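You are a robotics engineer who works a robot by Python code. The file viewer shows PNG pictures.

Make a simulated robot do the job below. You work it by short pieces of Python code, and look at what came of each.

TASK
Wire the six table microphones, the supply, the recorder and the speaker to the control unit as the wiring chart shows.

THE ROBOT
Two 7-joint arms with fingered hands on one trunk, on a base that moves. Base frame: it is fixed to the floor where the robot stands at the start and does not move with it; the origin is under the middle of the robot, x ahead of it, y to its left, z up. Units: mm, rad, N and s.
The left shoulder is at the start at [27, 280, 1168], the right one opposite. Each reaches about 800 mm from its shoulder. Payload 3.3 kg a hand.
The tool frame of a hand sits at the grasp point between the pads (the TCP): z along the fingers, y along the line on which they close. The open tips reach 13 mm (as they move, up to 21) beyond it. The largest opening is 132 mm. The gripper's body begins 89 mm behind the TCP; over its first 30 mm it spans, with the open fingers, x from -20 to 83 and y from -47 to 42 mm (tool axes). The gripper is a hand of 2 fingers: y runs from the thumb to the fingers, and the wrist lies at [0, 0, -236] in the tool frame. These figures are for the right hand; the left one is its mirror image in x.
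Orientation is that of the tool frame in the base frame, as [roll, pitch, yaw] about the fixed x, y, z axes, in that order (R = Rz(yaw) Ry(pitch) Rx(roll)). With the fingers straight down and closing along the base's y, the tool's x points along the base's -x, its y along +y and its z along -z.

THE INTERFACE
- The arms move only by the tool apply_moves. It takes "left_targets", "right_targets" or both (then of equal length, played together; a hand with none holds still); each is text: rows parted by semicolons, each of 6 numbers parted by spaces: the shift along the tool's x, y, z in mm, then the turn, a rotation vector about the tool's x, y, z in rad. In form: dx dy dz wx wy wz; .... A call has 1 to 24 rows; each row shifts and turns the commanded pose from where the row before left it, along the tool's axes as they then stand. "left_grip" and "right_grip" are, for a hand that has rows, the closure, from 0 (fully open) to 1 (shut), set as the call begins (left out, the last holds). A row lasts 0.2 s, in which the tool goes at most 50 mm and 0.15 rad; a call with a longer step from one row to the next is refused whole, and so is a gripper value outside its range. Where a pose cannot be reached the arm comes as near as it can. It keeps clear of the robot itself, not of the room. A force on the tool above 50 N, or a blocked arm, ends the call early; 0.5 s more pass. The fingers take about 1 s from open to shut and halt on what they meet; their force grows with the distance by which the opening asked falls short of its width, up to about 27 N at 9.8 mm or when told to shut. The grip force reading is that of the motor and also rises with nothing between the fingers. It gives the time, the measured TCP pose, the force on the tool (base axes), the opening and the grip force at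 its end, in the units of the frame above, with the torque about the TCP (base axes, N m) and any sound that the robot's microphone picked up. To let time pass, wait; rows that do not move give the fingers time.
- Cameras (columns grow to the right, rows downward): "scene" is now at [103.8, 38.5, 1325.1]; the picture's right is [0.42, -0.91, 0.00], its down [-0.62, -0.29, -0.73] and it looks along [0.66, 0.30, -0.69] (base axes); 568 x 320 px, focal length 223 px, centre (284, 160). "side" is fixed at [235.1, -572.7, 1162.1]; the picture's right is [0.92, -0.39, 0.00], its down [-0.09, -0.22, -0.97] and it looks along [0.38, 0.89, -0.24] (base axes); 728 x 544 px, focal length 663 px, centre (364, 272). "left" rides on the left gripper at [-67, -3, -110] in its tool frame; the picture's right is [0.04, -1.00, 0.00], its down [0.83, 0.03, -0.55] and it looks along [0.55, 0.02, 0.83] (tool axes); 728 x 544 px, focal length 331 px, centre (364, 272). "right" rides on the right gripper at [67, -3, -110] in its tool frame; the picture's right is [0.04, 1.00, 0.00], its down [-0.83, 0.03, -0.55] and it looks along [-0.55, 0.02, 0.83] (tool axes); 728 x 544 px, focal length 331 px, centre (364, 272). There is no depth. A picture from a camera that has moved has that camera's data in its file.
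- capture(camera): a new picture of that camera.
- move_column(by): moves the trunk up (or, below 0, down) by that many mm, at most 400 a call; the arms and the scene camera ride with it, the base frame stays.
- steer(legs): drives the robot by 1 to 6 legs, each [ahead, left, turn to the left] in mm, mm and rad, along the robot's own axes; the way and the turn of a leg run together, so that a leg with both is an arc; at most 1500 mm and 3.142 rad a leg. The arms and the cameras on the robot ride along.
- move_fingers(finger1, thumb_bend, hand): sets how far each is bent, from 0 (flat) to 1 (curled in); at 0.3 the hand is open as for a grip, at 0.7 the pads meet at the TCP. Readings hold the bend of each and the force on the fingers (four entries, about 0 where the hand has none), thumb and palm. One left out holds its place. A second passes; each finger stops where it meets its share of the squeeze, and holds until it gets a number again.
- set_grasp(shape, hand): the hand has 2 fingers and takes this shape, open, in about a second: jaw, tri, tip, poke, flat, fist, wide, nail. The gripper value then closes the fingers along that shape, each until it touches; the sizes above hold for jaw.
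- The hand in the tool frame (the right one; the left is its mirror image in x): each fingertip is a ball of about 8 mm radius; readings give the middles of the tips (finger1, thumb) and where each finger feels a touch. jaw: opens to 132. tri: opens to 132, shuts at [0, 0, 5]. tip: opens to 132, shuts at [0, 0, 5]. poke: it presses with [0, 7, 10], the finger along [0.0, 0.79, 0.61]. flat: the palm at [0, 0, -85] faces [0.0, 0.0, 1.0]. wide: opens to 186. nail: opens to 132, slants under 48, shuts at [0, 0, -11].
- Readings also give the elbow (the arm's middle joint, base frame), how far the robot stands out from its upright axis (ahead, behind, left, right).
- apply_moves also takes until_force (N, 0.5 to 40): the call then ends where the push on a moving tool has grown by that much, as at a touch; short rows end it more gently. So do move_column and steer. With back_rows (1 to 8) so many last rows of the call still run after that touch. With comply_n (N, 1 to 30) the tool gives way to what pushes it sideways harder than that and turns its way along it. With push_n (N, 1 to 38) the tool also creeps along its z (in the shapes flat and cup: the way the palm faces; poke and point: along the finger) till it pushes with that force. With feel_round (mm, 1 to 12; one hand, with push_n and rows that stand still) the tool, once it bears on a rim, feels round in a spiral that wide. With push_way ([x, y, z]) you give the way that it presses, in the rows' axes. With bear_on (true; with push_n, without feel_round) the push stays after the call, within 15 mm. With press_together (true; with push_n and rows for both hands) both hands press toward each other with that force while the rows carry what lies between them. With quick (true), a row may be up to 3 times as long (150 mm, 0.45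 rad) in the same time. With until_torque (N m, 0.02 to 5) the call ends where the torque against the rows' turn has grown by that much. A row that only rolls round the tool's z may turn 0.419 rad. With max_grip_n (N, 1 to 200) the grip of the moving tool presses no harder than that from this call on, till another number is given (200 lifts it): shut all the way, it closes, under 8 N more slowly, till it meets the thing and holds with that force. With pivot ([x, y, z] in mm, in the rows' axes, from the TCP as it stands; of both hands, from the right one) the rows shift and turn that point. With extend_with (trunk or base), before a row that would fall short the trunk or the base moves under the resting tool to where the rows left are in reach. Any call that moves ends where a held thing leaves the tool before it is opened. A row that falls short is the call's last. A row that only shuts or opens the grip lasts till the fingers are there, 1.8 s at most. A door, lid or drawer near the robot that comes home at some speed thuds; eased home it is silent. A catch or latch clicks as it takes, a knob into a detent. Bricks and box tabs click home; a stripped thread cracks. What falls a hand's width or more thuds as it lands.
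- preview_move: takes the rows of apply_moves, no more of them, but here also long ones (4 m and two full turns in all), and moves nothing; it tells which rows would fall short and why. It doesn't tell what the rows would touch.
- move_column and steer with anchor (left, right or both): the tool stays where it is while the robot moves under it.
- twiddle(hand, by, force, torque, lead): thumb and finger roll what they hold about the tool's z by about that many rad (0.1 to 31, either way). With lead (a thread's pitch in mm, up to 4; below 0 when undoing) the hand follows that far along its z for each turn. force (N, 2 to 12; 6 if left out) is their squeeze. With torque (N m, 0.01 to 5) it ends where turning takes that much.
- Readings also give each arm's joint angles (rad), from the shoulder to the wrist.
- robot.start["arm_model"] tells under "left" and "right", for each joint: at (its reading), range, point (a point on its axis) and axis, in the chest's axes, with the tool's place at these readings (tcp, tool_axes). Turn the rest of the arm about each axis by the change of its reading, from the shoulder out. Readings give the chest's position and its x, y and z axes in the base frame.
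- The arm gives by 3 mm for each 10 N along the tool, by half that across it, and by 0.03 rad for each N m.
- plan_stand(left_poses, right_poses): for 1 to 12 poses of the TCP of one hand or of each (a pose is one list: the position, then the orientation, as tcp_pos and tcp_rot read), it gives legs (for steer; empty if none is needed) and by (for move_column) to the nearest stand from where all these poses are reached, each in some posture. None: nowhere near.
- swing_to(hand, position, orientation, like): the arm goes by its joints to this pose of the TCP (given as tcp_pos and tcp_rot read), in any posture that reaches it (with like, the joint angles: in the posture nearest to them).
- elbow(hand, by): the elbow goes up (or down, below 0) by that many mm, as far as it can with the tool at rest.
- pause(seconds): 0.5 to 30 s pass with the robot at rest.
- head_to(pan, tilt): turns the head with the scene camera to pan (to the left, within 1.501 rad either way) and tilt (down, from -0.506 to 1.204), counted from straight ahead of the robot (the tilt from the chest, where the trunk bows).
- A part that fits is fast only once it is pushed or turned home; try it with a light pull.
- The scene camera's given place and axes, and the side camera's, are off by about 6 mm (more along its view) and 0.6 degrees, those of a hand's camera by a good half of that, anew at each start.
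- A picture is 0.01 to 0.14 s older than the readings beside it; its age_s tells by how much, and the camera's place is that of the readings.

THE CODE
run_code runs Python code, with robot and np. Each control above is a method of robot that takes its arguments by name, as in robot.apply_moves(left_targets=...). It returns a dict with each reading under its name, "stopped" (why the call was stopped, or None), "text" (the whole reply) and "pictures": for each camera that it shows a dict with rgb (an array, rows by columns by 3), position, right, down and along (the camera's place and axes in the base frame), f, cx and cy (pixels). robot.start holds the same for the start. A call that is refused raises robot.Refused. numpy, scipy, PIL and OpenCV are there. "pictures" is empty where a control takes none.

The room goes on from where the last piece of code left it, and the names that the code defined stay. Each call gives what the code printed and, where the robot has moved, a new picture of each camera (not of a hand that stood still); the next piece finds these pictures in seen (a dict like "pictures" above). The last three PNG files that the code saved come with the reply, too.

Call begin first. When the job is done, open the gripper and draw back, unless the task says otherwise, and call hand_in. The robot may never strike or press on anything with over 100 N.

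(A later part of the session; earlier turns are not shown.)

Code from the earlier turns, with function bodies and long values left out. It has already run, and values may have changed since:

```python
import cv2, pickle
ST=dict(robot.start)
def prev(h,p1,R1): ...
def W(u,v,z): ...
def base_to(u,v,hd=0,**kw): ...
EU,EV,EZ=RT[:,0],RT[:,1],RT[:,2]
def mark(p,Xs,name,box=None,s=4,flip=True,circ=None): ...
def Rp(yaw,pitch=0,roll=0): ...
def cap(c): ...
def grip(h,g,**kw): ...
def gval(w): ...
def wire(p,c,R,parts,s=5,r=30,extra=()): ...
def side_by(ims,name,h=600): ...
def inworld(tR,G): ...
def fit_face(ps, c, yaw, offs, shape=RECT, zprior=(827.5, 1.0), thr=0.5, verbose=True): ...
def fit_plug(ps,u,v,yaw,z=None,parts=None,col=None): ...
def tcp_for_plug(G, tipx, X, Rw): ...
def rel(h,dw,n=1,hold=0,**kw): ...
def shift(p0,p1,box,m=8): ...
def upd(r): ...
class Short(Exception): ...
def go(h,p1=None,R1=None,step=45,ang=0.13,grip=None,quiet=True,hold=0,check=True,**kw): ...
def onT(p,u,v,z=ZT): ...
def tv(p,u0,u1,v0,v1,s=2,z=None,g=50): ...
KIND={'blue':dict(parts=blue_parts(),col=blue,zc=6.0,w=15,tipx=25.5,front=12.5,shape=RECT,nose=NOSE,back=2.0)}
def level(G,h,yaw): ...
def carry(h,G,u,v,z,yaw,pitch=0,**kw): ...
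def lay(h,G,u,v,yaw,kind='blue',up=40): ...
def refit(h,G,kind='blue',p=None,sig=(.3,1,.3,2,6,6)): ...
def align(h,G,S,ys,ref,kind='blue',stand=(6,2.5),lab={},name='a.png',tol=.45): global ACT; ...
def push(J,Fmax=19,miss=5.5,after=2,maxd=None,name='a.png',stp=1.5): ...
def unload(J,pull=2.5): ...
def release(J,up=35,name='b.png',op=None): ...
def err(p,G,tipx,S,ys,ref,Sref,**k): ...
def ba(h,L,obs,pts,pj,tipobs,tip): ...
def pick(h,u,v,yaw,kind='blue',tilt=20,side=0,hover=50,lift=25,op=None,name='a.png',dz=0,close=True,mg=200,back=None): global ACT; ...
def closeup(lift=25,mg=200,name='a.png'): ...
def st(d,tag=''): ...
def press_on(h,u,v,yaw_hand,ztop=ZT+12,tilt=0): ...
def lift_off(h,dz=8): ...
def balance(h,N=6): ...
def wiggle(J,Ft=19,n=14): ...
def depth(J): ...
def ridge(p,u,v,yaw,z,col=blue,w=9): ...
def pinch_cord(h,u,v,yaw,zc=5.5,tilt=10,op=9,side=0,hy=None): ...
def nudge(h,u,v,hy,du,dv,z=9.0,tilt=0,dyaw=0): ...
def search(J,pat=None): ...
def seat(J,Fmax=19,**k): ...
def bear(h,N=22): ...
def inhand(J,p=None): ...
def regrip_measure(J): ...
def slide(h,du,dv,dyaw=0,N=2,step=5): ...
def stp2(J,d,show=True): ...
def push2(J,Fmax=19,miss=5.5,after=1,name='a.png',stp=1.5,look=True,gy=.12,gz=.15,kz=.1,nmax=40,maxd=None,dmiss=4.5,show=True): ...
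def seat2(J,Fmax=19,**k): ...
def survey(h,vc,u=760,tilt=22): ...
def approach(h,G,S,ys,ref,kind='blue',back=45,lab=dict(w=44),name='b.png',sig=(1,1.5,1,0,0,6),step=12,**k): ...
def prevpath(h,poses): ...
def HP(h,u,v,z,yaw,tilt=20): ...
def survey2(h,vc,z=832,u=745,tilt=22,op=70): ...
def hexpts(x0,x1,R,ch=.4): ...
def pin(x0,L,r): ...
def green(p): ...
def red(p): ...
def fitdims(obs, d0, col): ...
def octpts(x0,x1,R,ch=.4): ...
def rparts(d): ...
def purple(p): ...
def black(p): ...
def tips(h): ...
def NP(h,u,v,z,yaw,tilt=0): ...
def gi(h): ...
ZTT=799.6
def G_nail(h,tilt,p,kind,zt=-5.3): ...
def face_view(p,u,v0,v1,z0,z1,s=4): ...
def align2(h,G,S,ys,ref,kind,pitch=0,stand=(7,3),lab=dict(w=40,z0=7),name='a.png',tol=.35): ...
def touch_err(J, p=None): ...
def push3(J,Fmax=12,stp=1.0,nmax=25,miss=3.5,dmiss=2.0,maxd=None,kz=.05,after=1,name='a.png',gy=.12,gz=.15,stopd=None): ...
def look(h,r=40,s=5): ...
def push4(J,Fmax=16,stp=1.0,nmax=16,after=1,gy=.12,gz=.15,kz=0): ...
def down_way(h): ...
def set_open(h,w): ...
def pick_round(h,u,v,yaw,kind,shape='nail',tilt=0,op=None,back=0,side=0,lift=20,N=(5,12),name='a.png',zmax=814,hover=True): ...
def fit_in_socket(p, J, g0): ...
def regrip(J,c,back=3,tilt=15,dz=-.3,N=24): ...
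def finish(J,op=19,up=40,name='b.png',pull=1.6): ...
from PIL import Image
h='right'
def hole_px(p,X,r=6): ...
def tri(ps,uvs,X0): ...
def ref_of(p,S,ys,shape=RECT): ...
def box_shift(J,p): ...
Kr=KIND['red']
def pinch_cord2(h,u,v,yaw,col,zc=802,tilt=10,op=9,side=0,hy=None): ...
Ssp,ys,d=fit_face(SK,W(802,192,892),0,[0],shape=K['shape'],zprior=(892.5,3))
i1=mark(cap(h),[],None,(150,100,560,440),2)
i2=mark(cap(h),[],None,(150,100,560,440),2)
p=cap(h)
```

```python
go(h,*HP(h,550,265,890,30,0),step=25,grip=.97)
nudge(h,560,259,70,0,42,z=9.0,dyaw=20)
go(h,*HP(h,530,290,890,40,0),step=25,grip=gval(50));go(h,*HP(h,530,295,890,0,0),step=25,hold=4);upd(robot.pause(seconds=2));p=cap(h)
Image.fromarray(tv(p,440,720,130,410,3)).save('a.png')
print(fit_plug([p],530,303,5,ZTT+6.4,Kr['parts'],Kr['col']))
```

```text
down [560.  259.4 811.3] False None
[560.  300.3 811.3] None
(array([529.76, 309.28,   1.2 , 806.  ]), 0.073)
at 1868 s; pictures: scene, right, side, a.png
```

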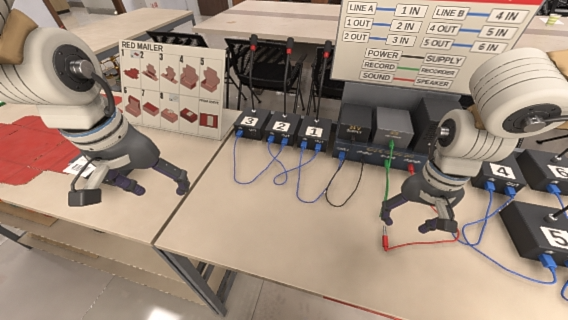

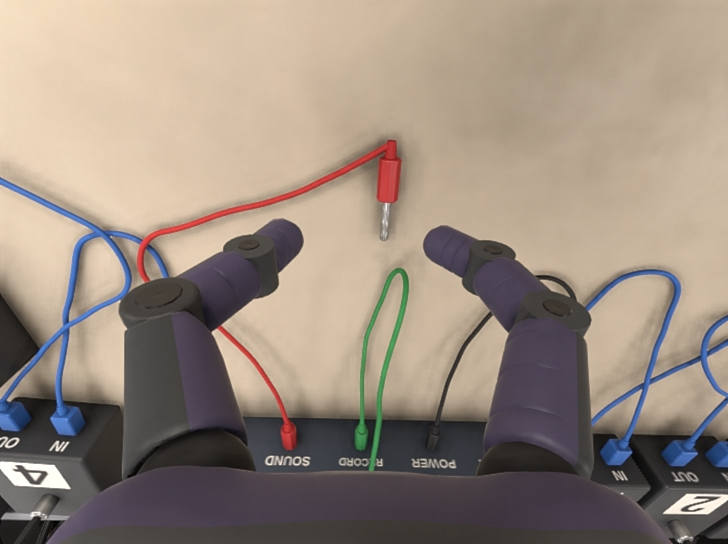

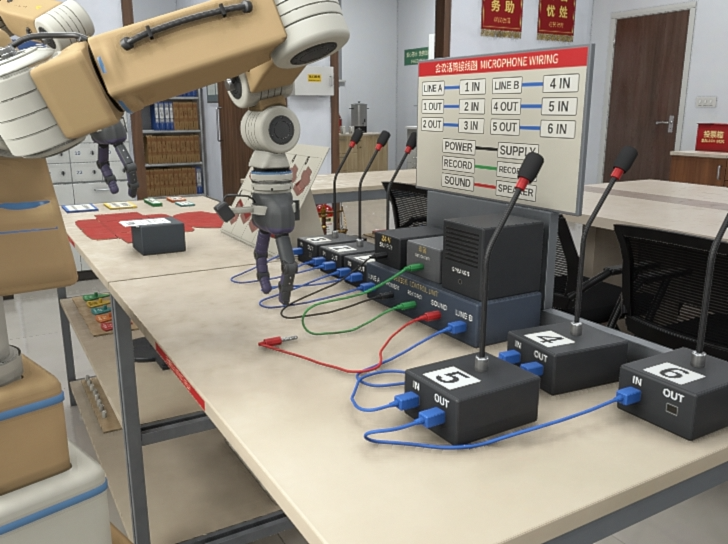

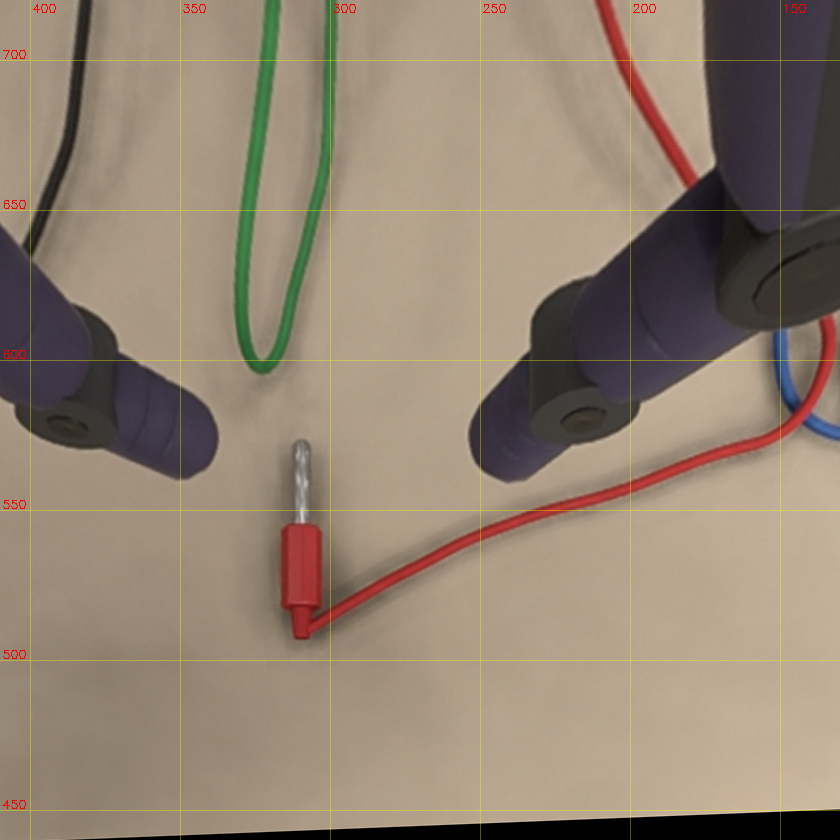

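```python
go(h,*HP(h,550,290,890,45,0),step=25,grip=.97)
nudge(h,560,290,90,-5,38,z=9.0,dyaw=20)
go(h,*HP(h,530,310,890,60,0),step=25,grip=gval(50));go(h,*HP(h,530,315,890,20,0),step=25,hold=4);upd(robot.pause(seconds=2));p=cap(h)
Image.fromarray(tv(p,440,720,150,430,3)).save('a.png')
xr,e=fit_plug([p],530,322,22,ZTT+6.4,Kr['parts'],Kr['col']);print(xr,e)
```

```text
down [560.4 290.8 812.3] False None
[555.1 329.4 810.9] None
[523.56 324.1   24.1  806.  ] 0.063
at 1886 s; pictures: scene, right, side, a.png
```

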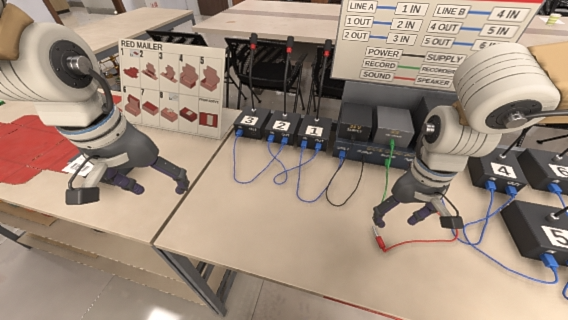

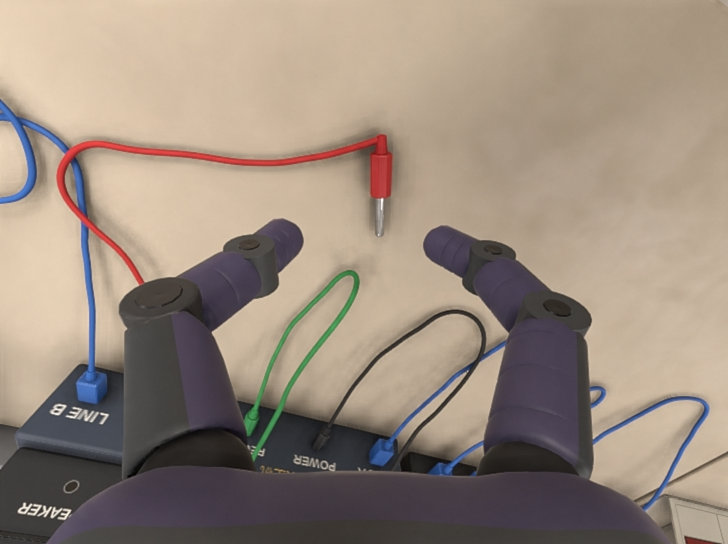

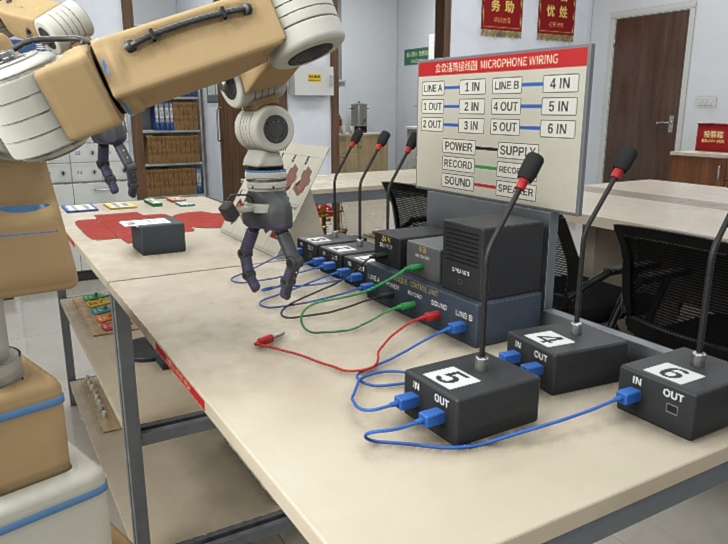

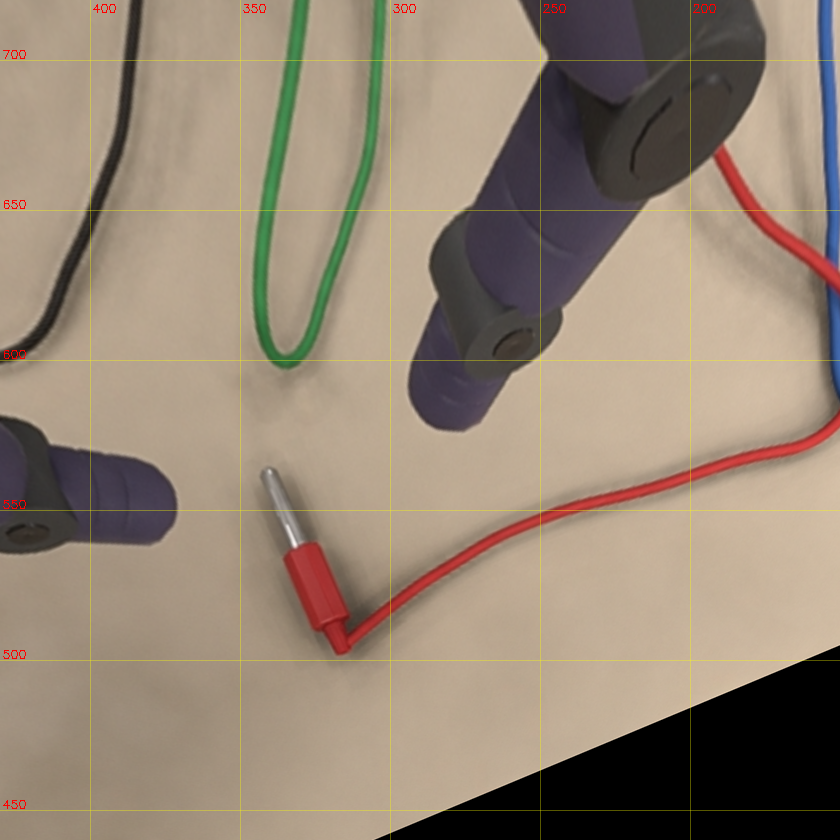

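```python
K=KIND['red']
upd(robot.set_grasp(shape='nail',hand=h));set_open(h,22)
G=pick_round(h,*xr[:3],'red',shape='nail',tilt=12,back=2,N=(5,12))
p=cap(h);ims=[]
for tl in (12,6,0):
    g=G_nail(h,tl,p,'red',zt=-10.4);print(tl,g[0].round(1),g[2:]);ims.append(wire(p,*inworld(p['tcp'],g),K['parts']+K['nose'],r=40))
side_by(ims,'b.png',600)
```

```text
fit1 [523.27 322.67  24.1  806.  ] 0.07
fit2 [523.41 321.81  23.9  806.  ] 0.073
down [523.2 322.6 807.7] fit3 [523.31 322.84  23.6  806.  ] 0.072 tips-plug [-0.2 -0.2  1.7] [[4.5, 12.8, -3.2], [4.9, -13.3, -2.5]]
tips [523.4 321.  807.9] [[0.2, 11.6, -11.4], [-0.5, -13.9, -12.1]] touch [[0.8, 7.0, -8.2], [0.3, -8.2, -10.9]] ff [4.7, 0.0, 0.1, 0.0, 3.6, 0.0] open 10.6 gf 5.4 F [0.  0.  2.2]
tips [522.  320.6 828.6] [[0.2, 11.6, -11.4], [0.2, -13.9, -12.3]] touch [[-0.4, 5.8, -10.0], [-0.6, -6.7, -10.9]] ff [4.2, 0.0, 0.0, 0.0, 4.3, 0.0] open 9.7 gf 5.6 F [-0.2  0.1 -0.3]
held [-3.2 -1.2 -4.8] (array([ 3.2, -0.1,  0. ,  0. ,  0. , -0.8]), 0.068)
12 [ -0.2  -1.4 -10.4] (array([ 0.2, -0.3,  0. ,  0. ,  0. , -0.5]), 0.067)
6 [  0.3  -1.4 -10.4] (array([-0.3, -0.3,  0. ,  0. ,  0. , -0.5]), 0.078)
0 [  1.   -1.5 -10.4] (array([-1. , -0.3,  0. ,  0. ,  0. , -0.5]), 0.09)
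at 1903 s; pictures: scene, right, side, a.png, b.png
```

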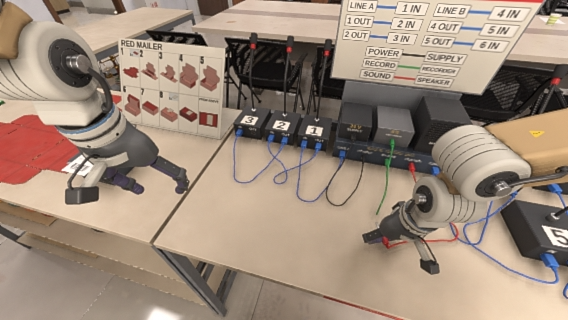

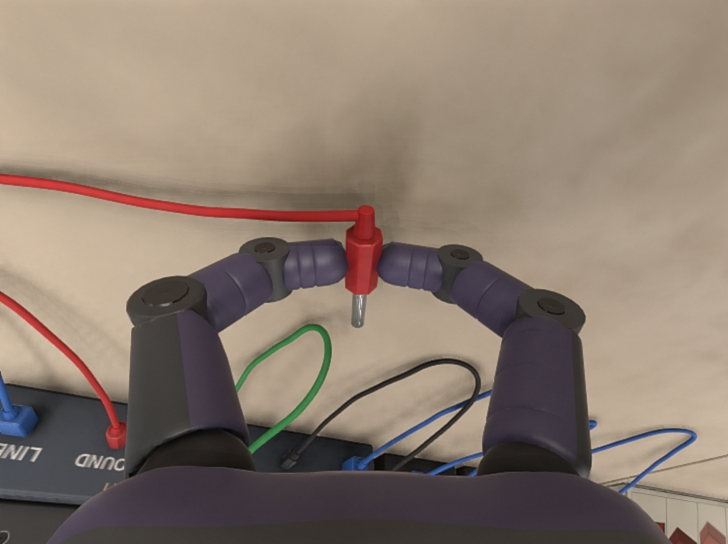

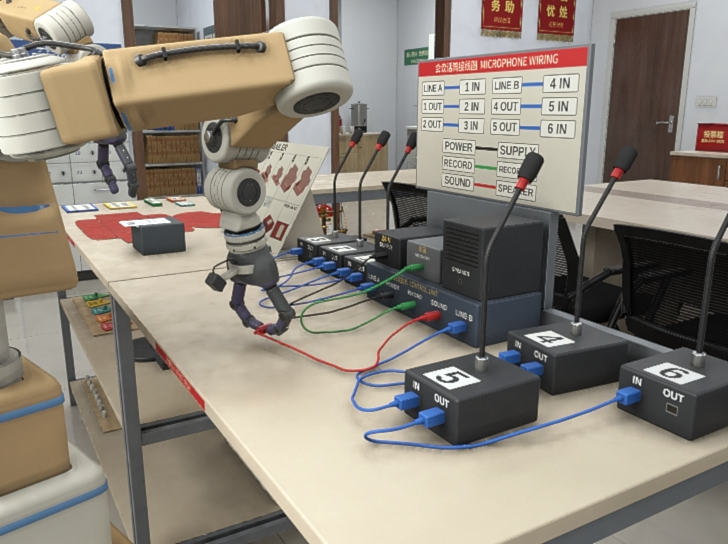

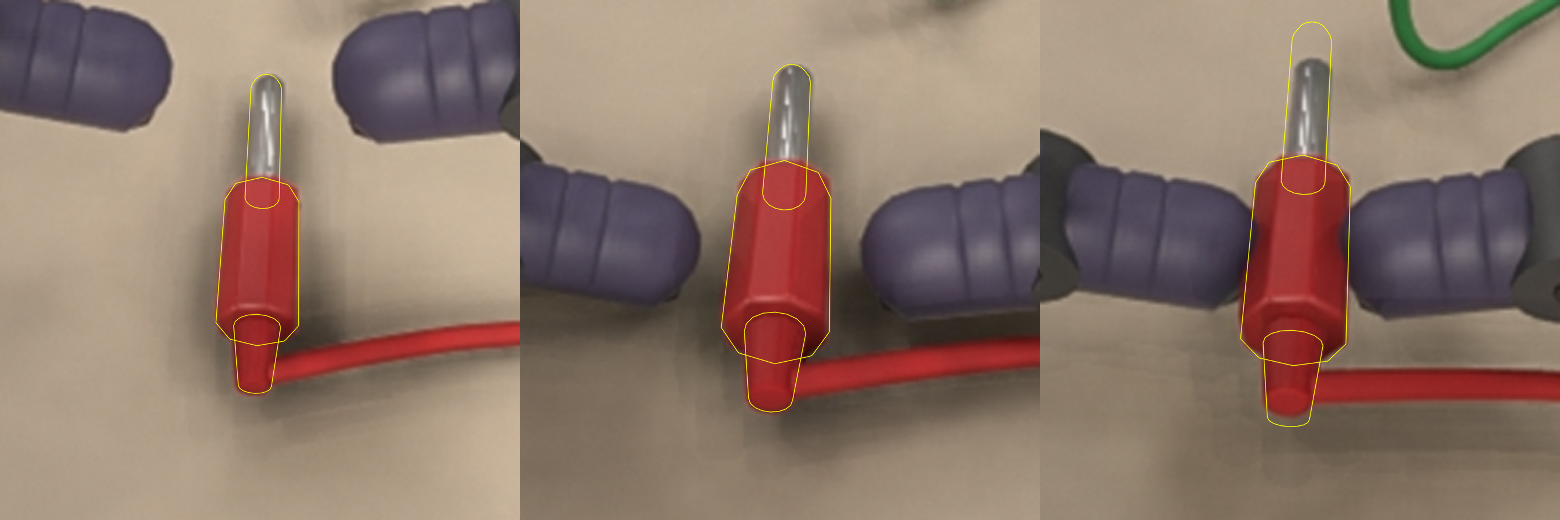

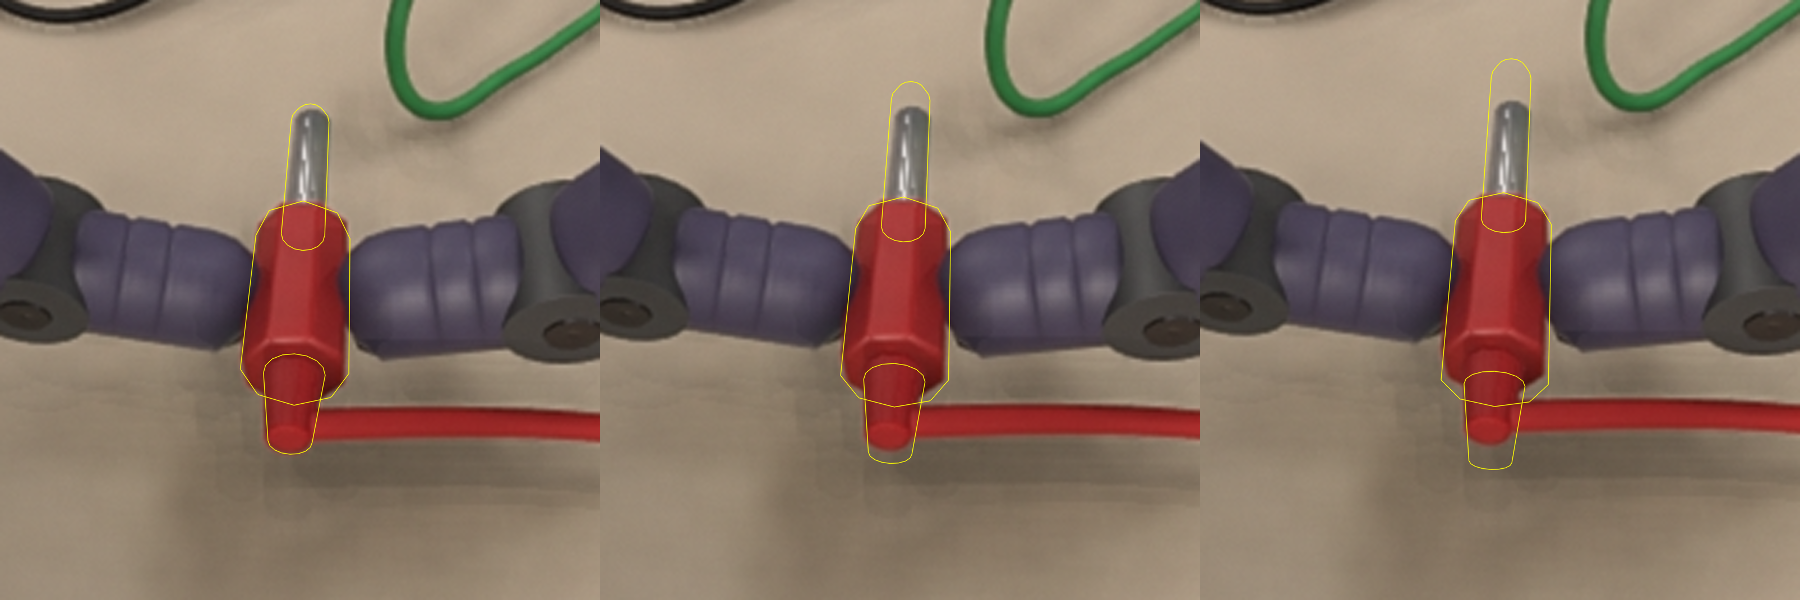

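```python
r=grip(h,1.0,max_grip_n=12);print(r['text'][:600]);upd(robot.pause(seconds=1.5));gi(h)
p=cap(h);ims=[]
for tl in (14,12,10):
    g=G_nail(h,tl,p,'red',zt=-10.4);print(tl,g[0].round(1),g[2:]);ims.append(wire(p,*inworld(p['tcp'],g),K['parts']+K['nose'],r=40))
side_by(ims,'b.png',600)
```

```text
time_s: 1903.5
left_tcp_pos: [308.5, 802.3, 1005.5]
left_tcp_rot: [3.14, -0.178, 0.401]
left_contact_force: [-0.1, 0.0, -1.0]
left_mean force: [-0.37, 0.29, 0.63]
left_moment: [0.01, -0.03, 0.02]
left_opening: 56.1
left_gripper_force: 0.0
left_shape: jaw
left_bend: [0.53, 0.53]
left_finger forces: [0.1, 0.0, 0.0, 0.1, 0.0, 0.0]
left_fingertips: [[-0.1, 35.8, 5.2], [-0.1, -35.3, 4.0]]
left_joint angles: [2.403, 0.553, -1.962, 2.19, -1.229, 0.391, 1.611]
left_elbow: [109.0, 923.4, 1342.6]
right_tcp_pos: [478.8, 386.7, 817.0]
right_tcp_rot: [-3.138, 0.217, -2.596]
right_contact_force: [-0.7, -0.2
tips [521.9 320.6 828.5] [[0.2, 11.6, -11.4], [0.2, -13.9, -12.3]] touch [[0.2, 6.4, -10.4], [0.6, -6.6, -10.6]] ff [4.3, 0.0, 0.0, 0.0, 4.3, 0.1] open 9.7 gf 4.7 F [ 0.1 -0.   0.1]
14 [ -0.3  -1.4 -10.3] (array([ 0.3, -0.3,  0. ,  0. ,  0. , -0.4]), 0.064)
12 [ -0.2  -1.4 -10.4] (array([ 0.2, -0.3,  0. ,  0. ,  0. , -0.5]), 0.067)
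10 [ -0.   -1.4 -10.4] (array([ 0. , -0.3,  0. ,  0. ,  0. , -0.6]), 0.071)
at 1905 s; pictures: scene, side, b.png
```

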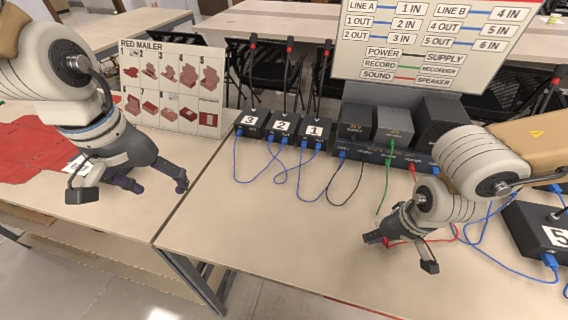

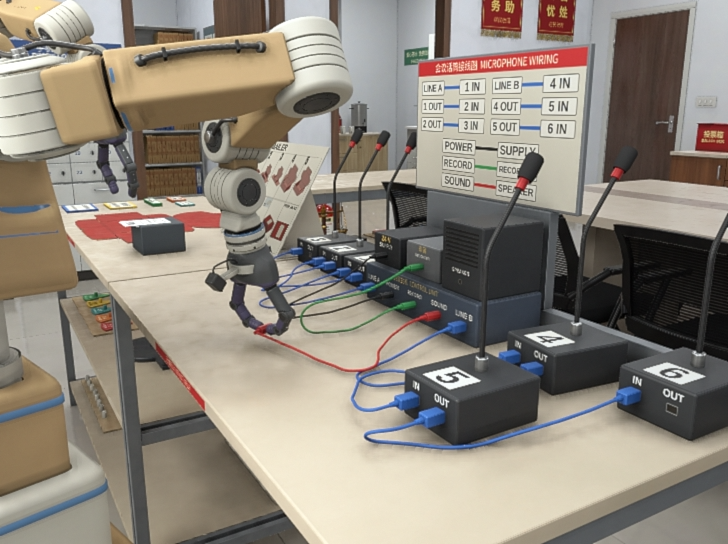

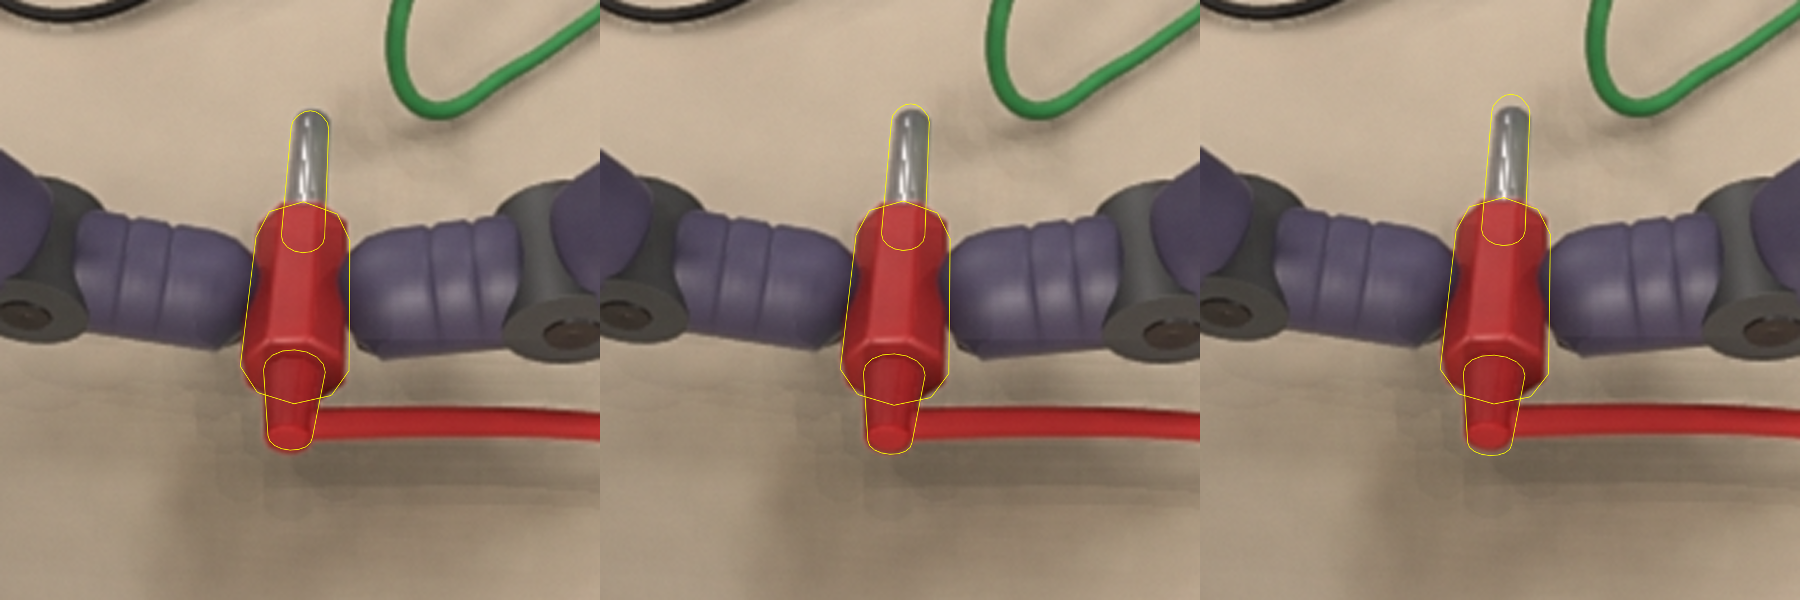

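```python
G=G_nail(h,13.5,cap(h),'red',zt=-10.4)
carry(h,G,540,310,865,20,step=8)
carry(h,G,590,240,895,0,step=10,ang=.06,hold=2);gi(h)
base_to(205,450,15);gi(h)
carry(h,G,700,200,897,0,step=10,hold=4);pa=cap(h)
carry(h,G,730,191,893,0,step=8,hold=4);p=cap(h);gi(h);ims=[]
for tl in (15,13,11):
    g=G_nail(h,tl,p,'red',zt=-10.4);print(tl,g[0].round(1),g[2:]);ims.append(wire(p,*inworld(p['tcp'],g),K['parts']+K['nose'],r=40))
side_by(ims,'b.png',600)
S2,ys,d=fit_face([pa,p],Ssp,0,[0],shape=K['shape'],zprior=(892.3,.4))
```

```text
tips [587.7 243.6 894.3] [[0.2, 11.6, -11.4], [0.1, -13.7, -11.0]] touch [[0.0, 5.8, -9.7], [-0.2, -8.0, -10.4]] ff [4.3, 0.1, 0.0, 0.0, 4.5, 0.1] open 9.3 gf 5.4 F [-0.1 -0.4 -0.2]
base [201.6 450.2] 15.05 None
tips [670.6 244.4 893.4] [[0.2, 11.6, -11.4], [0.1, -13.7, -11.0]] touch [[-0.3, 5.9, -9.5], [0.5, -8.4, -9.6]] ff [4.3, 0.0, 0.1, 0.0, 4.5, 0.0] open 9.3 gf 5.2 F [-0.9 -0.1  0.2]
tips [730.  190.6 892.3] [[0.2, 11.6, -11.4], [0.1, -13.7, -11.0]] touch [[-0.3, 6.3, -10.4], [-0.2, -8.6, -9.6]] ff [4.3, 0.0, 0.0, 0.0, 4.4, 0.0] open 9.3 gf 5.9 F [-0.1  0.1 -0.2]
15 [ -0.2  -1.5 -10.3] (array([ 0.2, -0.5,  0. ,  0. ,  0. , -0.8]), 0.023)
13 [ -0.1  -1.5 -10.4] (array([ 0.1, -0.5,  0. ,  0. ,  0. , -1. ]), 0.021)
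11 [ -0.1  -1.6 -10.4] (array([ 0.1, -0.5,  0. ,  0. ,  0. , -1.2]), 0.023)
face [804.1 191.3 892.3   0. ] n [0.92, 0.92] chi 0.17 last d [0.  0.3 0.1]
at 1915 s; pictures: scene, right, left, side, b.png
```

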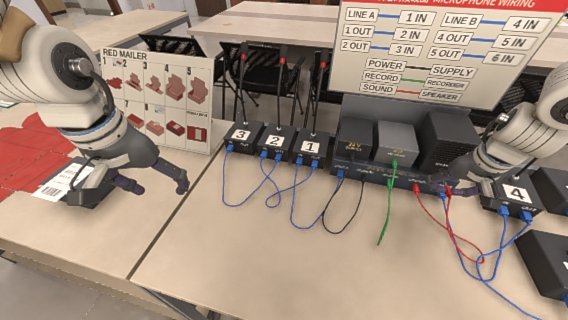

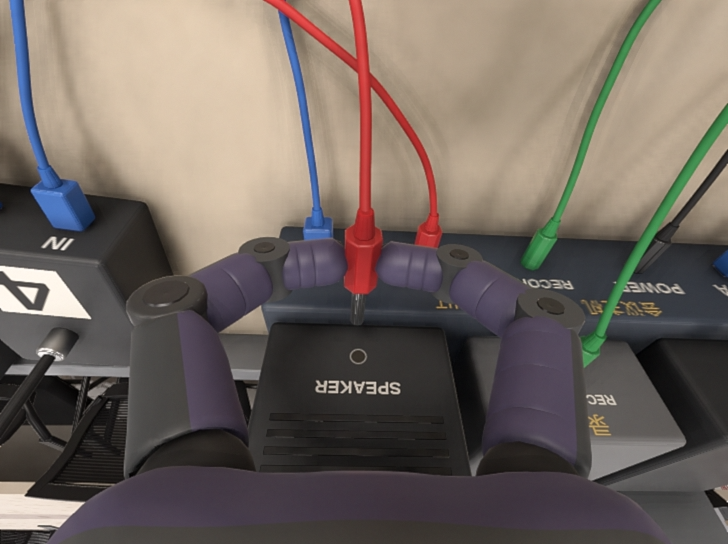

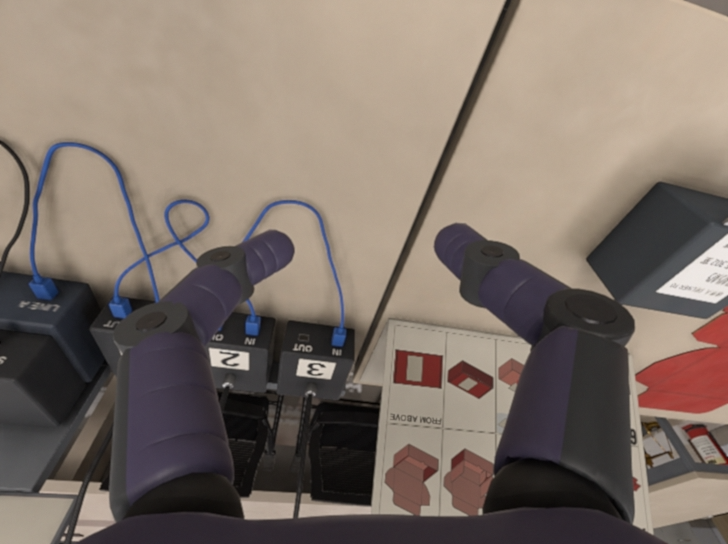

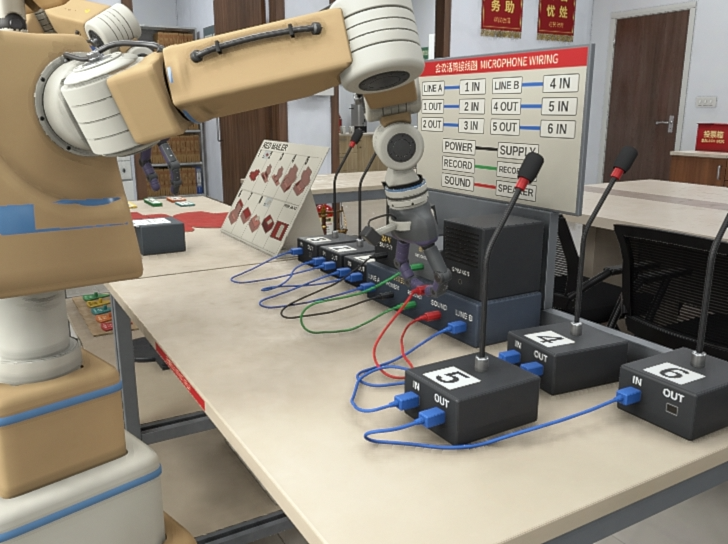

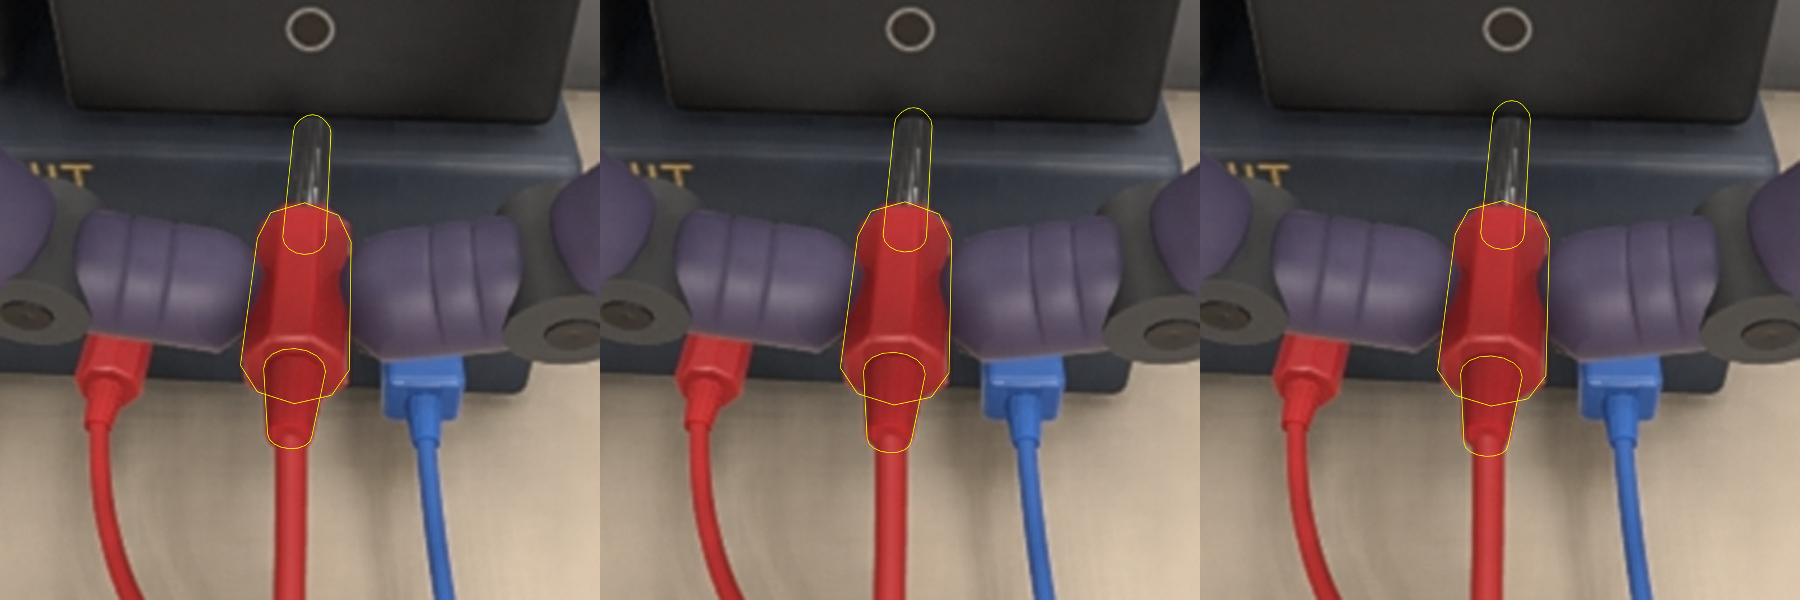

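```python
G=G_nail(h,14,p,'red',zt=-10.4)
S=W(804,191.3,892.3);ref=p
print(prev(h,*tcp_for_plug(G,K['tipx'],S+EU*40,Rp(0)))[:60])
J=align2(h,G,S,0,ref,'red',pitch=0,stand=(8,4),lab=dict(w=40,z0=9),name='b.png')
push3(J,Fmax=3.1,miss=1.3,dmiss=6,stopd=13,nmax=20)
```

```text
every row is in reach
right fingertips at the last pose, as 
align [-5.5  0.5 -0.3] 0.98
align [-7.3  0.7  0.3] 0.97
align [-7.8 -0.4 -1. ] 0.98
align [-7.8 -0.  -0.6] 0.98
align [-8.   0.3 -0.2] 0.98
align [-8.   0.3 -0.2] 0.98
align [-7.3 -0.8  1.2] 0.98
align [-5.   0.1  0.6] 0.98
align [-3.3 -0.1 -0.4] 0.98
align [-4.2 -0.1 -0.2] 0.98
[-3.9 -0.3  0.4] F [-0.3  0.  -0.4] e [-2.4 -0.3 -0. ] if touching [-0.  -0.2 -1.6] 0.98 op 9.6
[-1.6 -0.3  0.6] F [-0.4  0.1 -0. ] e [-2.7 -0.2  0.3] if touching [ 0.  -0.2 -1.4] 0.96 op 9.6
[-1.3  1.1 -0.9] F [-0.   0.2 -0.4] e [-1.3  0.5 -0.4] if touching [ 0.   0.6 -1.2] 0.98 op 9.4
[-1.1 -0.1  0.3] F [-0.4  0.1  0.2] e [ 0.4 -0.   0.2] if touching [-0.  -0.   0.5] 0.98 op 9.4
[ 1.7 -0.7  1. ] F [0.3 0.3 0. ] e [1.2 0.1 1.2] if touching [0.  0.1 2. ] 0.97 op 9.4
[ 1.8 -0.8  1. ] F [-0.2 -0.  -0. ] e [1.2 0.  1.3] if touching [0.  0.  2.1] 0.97 op 9.3
[ 2.7 -0.4  0.9] F [0.3 0.4 0.1] e [3.1 0.1 0.9] if touching [0. 0. 3.] 0.97 op 9.3
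[3.  0.4 0. ] F [ 0.  -0.5 -0. ] e [3.6 0.5 0. ] if touching [-0.   0.5  2.5] 0.98 op 9.3
[ 4.9 -0.2 -1.4] F [-0.   0.2  0.2] e [ 4.2 -0.3  0.1] if touching [ 0.  -0.4  3.1] 0.97 op 9.3
[ 4.7 -0.1  1.1] F [-0.   0.3  0.4] e [ 5.8 -0.1  0.4] if touching [ 0.  -0.2  4.5] 0.97 op 9.3
[6.3 0.4 0.1] F [-1.5 -0.7  0. ] e [6.4 0.6 1. ] if touching [0.  0.5 5.5] 0.98 op 9.3
[5.7 0.7 0. ] F [-2.9 -0.2  0.5] e [6.8 0.4 0.7] if touching [-0.   0.2  5.5] 0.97 op 9.3
end: miss snap False
at 1934 s; pictures: scene, right, side, b.png, a.png
```

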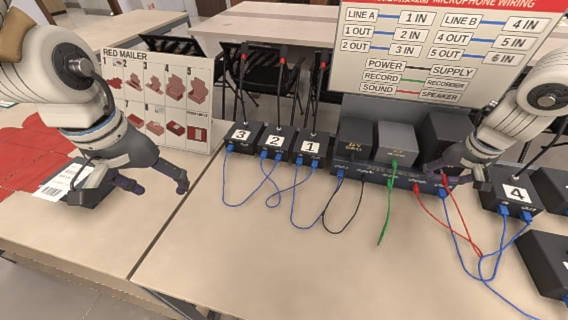

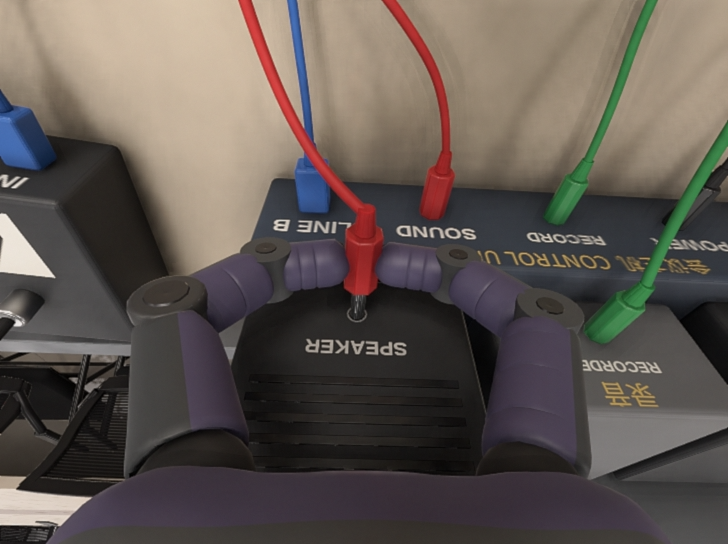

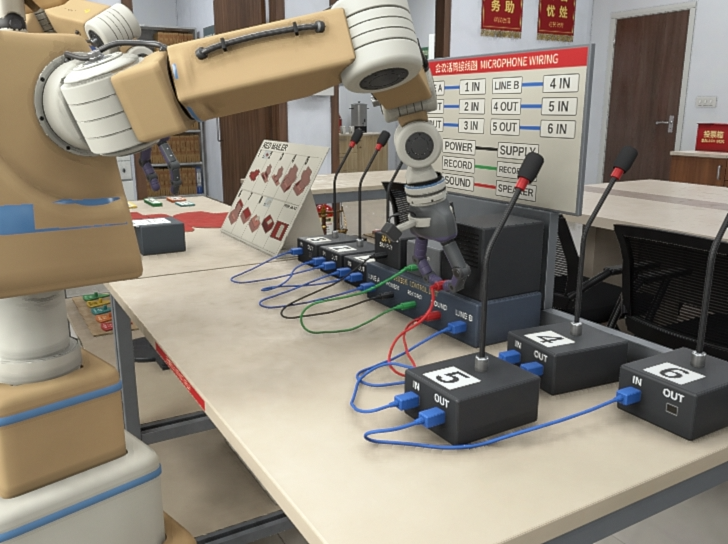

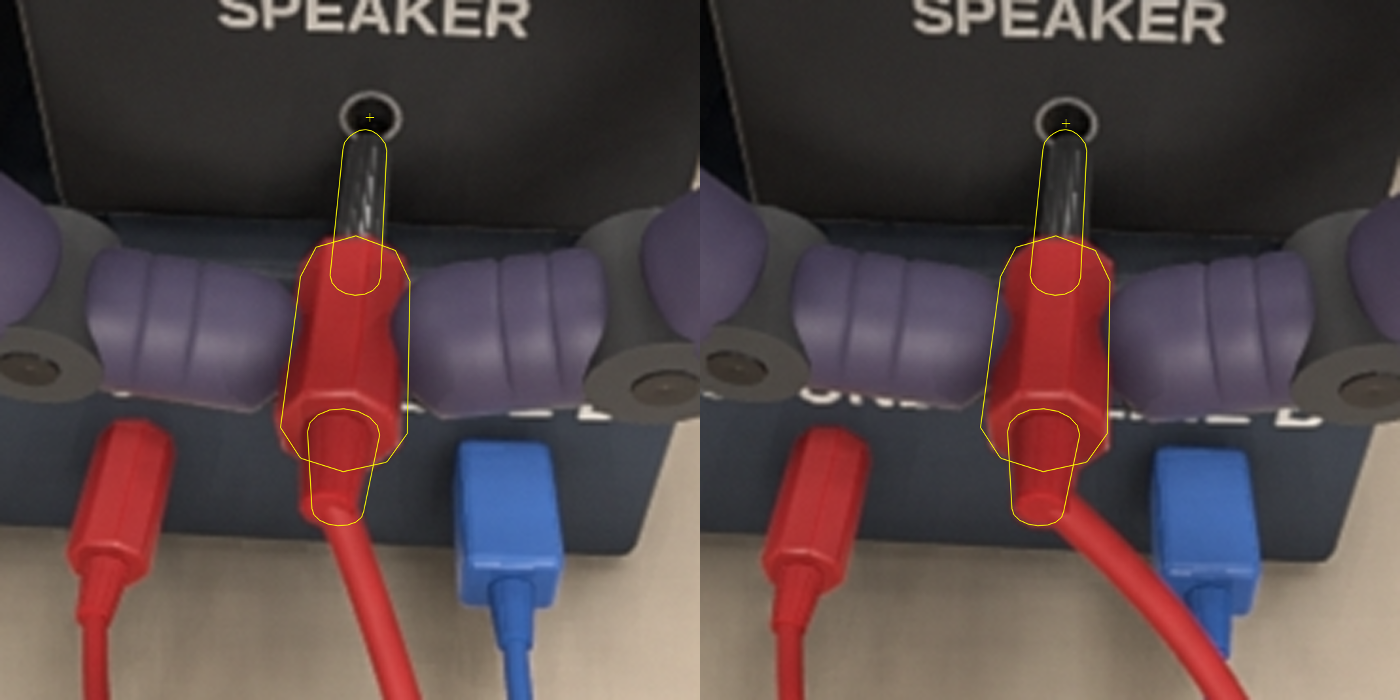

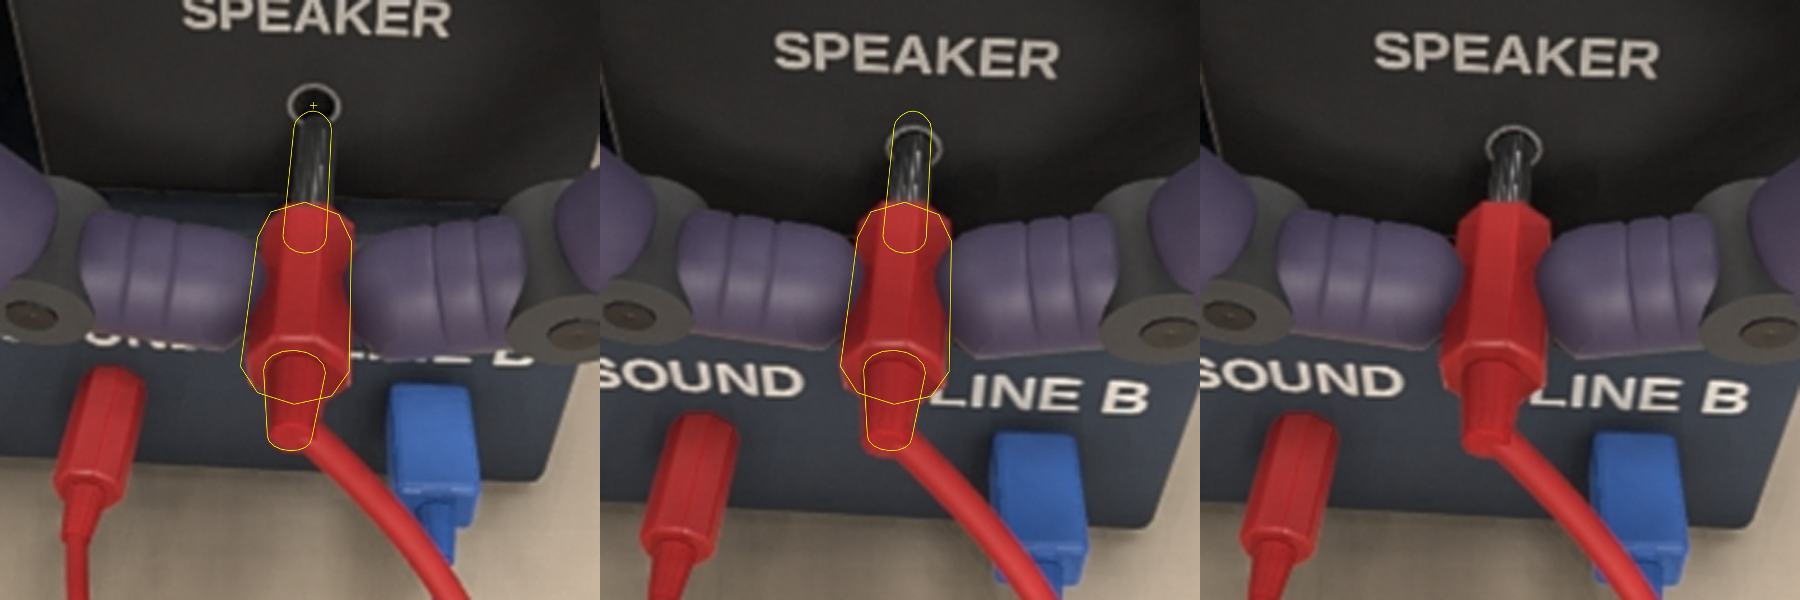

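```python
def st3(d):
    r,F,M=stp2(J,d);p=cap(h);e,sc,_=err(p,J['G'],K['tipx'],J['S'],0,J['ref'],J['Sref'],**J['lab']);print('      e',e.round(1),ST.get(h+'_touch'),ST[h+'_finger forces']);return F
print(ST[h+'_moment'])
for d in([0,-.5,0],[0,0,.6],[0,0,-1.2],[0,0,.6]): F=st3(d)
side_by([look(h)],'a.png')
ps=cap('side');im=ps['rgb']
Image.fromarray(cv2.resize(np.ascontiguousarray(im[180:330,370:540]),None,fx=6,fy=6,interpolation=cv2.INTER_CUBIC)).save('b.png')
```

```text
[0.02, -0.07, -0.02]
[ 0.  -0.5  0. ] d [ 8.2 -0.3  0.7] F [-2.1 -0.   0.1] M [-19.  35.  -6.]
      e [8.3 0.2 0.9] [[0.4, 6.0, -11.5], [0.7, -7.5, -10.8]] [9.4, 0.0, 0.1, 0.0, 9.5, 0.0]
[0.  0.  0.6] d [ 8.3 -0.3  0.7] F [-2.3  0.1  0.7] M [ -2.  14. -11.]
      e [8.3 0.2 0.9] [[0.1, 6.6, -10.4], [0.4, -7.0, -10.9]] [9.4, 0.0, 0.1, 0.0, 9.3, 0.0]
[ 0.   0.  -1.2] d [ 8.3 -0.4  0.3] F [-1.9 -0.   1.1] M [ 20.  43. -27.]
      e [8.4 0.1 0.5] [[0.6, 5.3, -11.2], [0.1, -7.3, -10.8]] [8.2, 0.0, 0.1, 0.0, 8.1, 0.1]
[0.  0.  0.6] d [ 8.3 -0.4  0.3] F [-1.3  0.4  1.1] M [  1.  17. -51.]
      e [8.3 0.1 0.6] [[-0.2, 6.1, -10.6], [-0.9, -7.4, -11.6]] [6.0, 0.0, 0.1, 0.1, 5.8, 0.0]
at 1939 s; pictures: scene, side, a.png, b.png
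```

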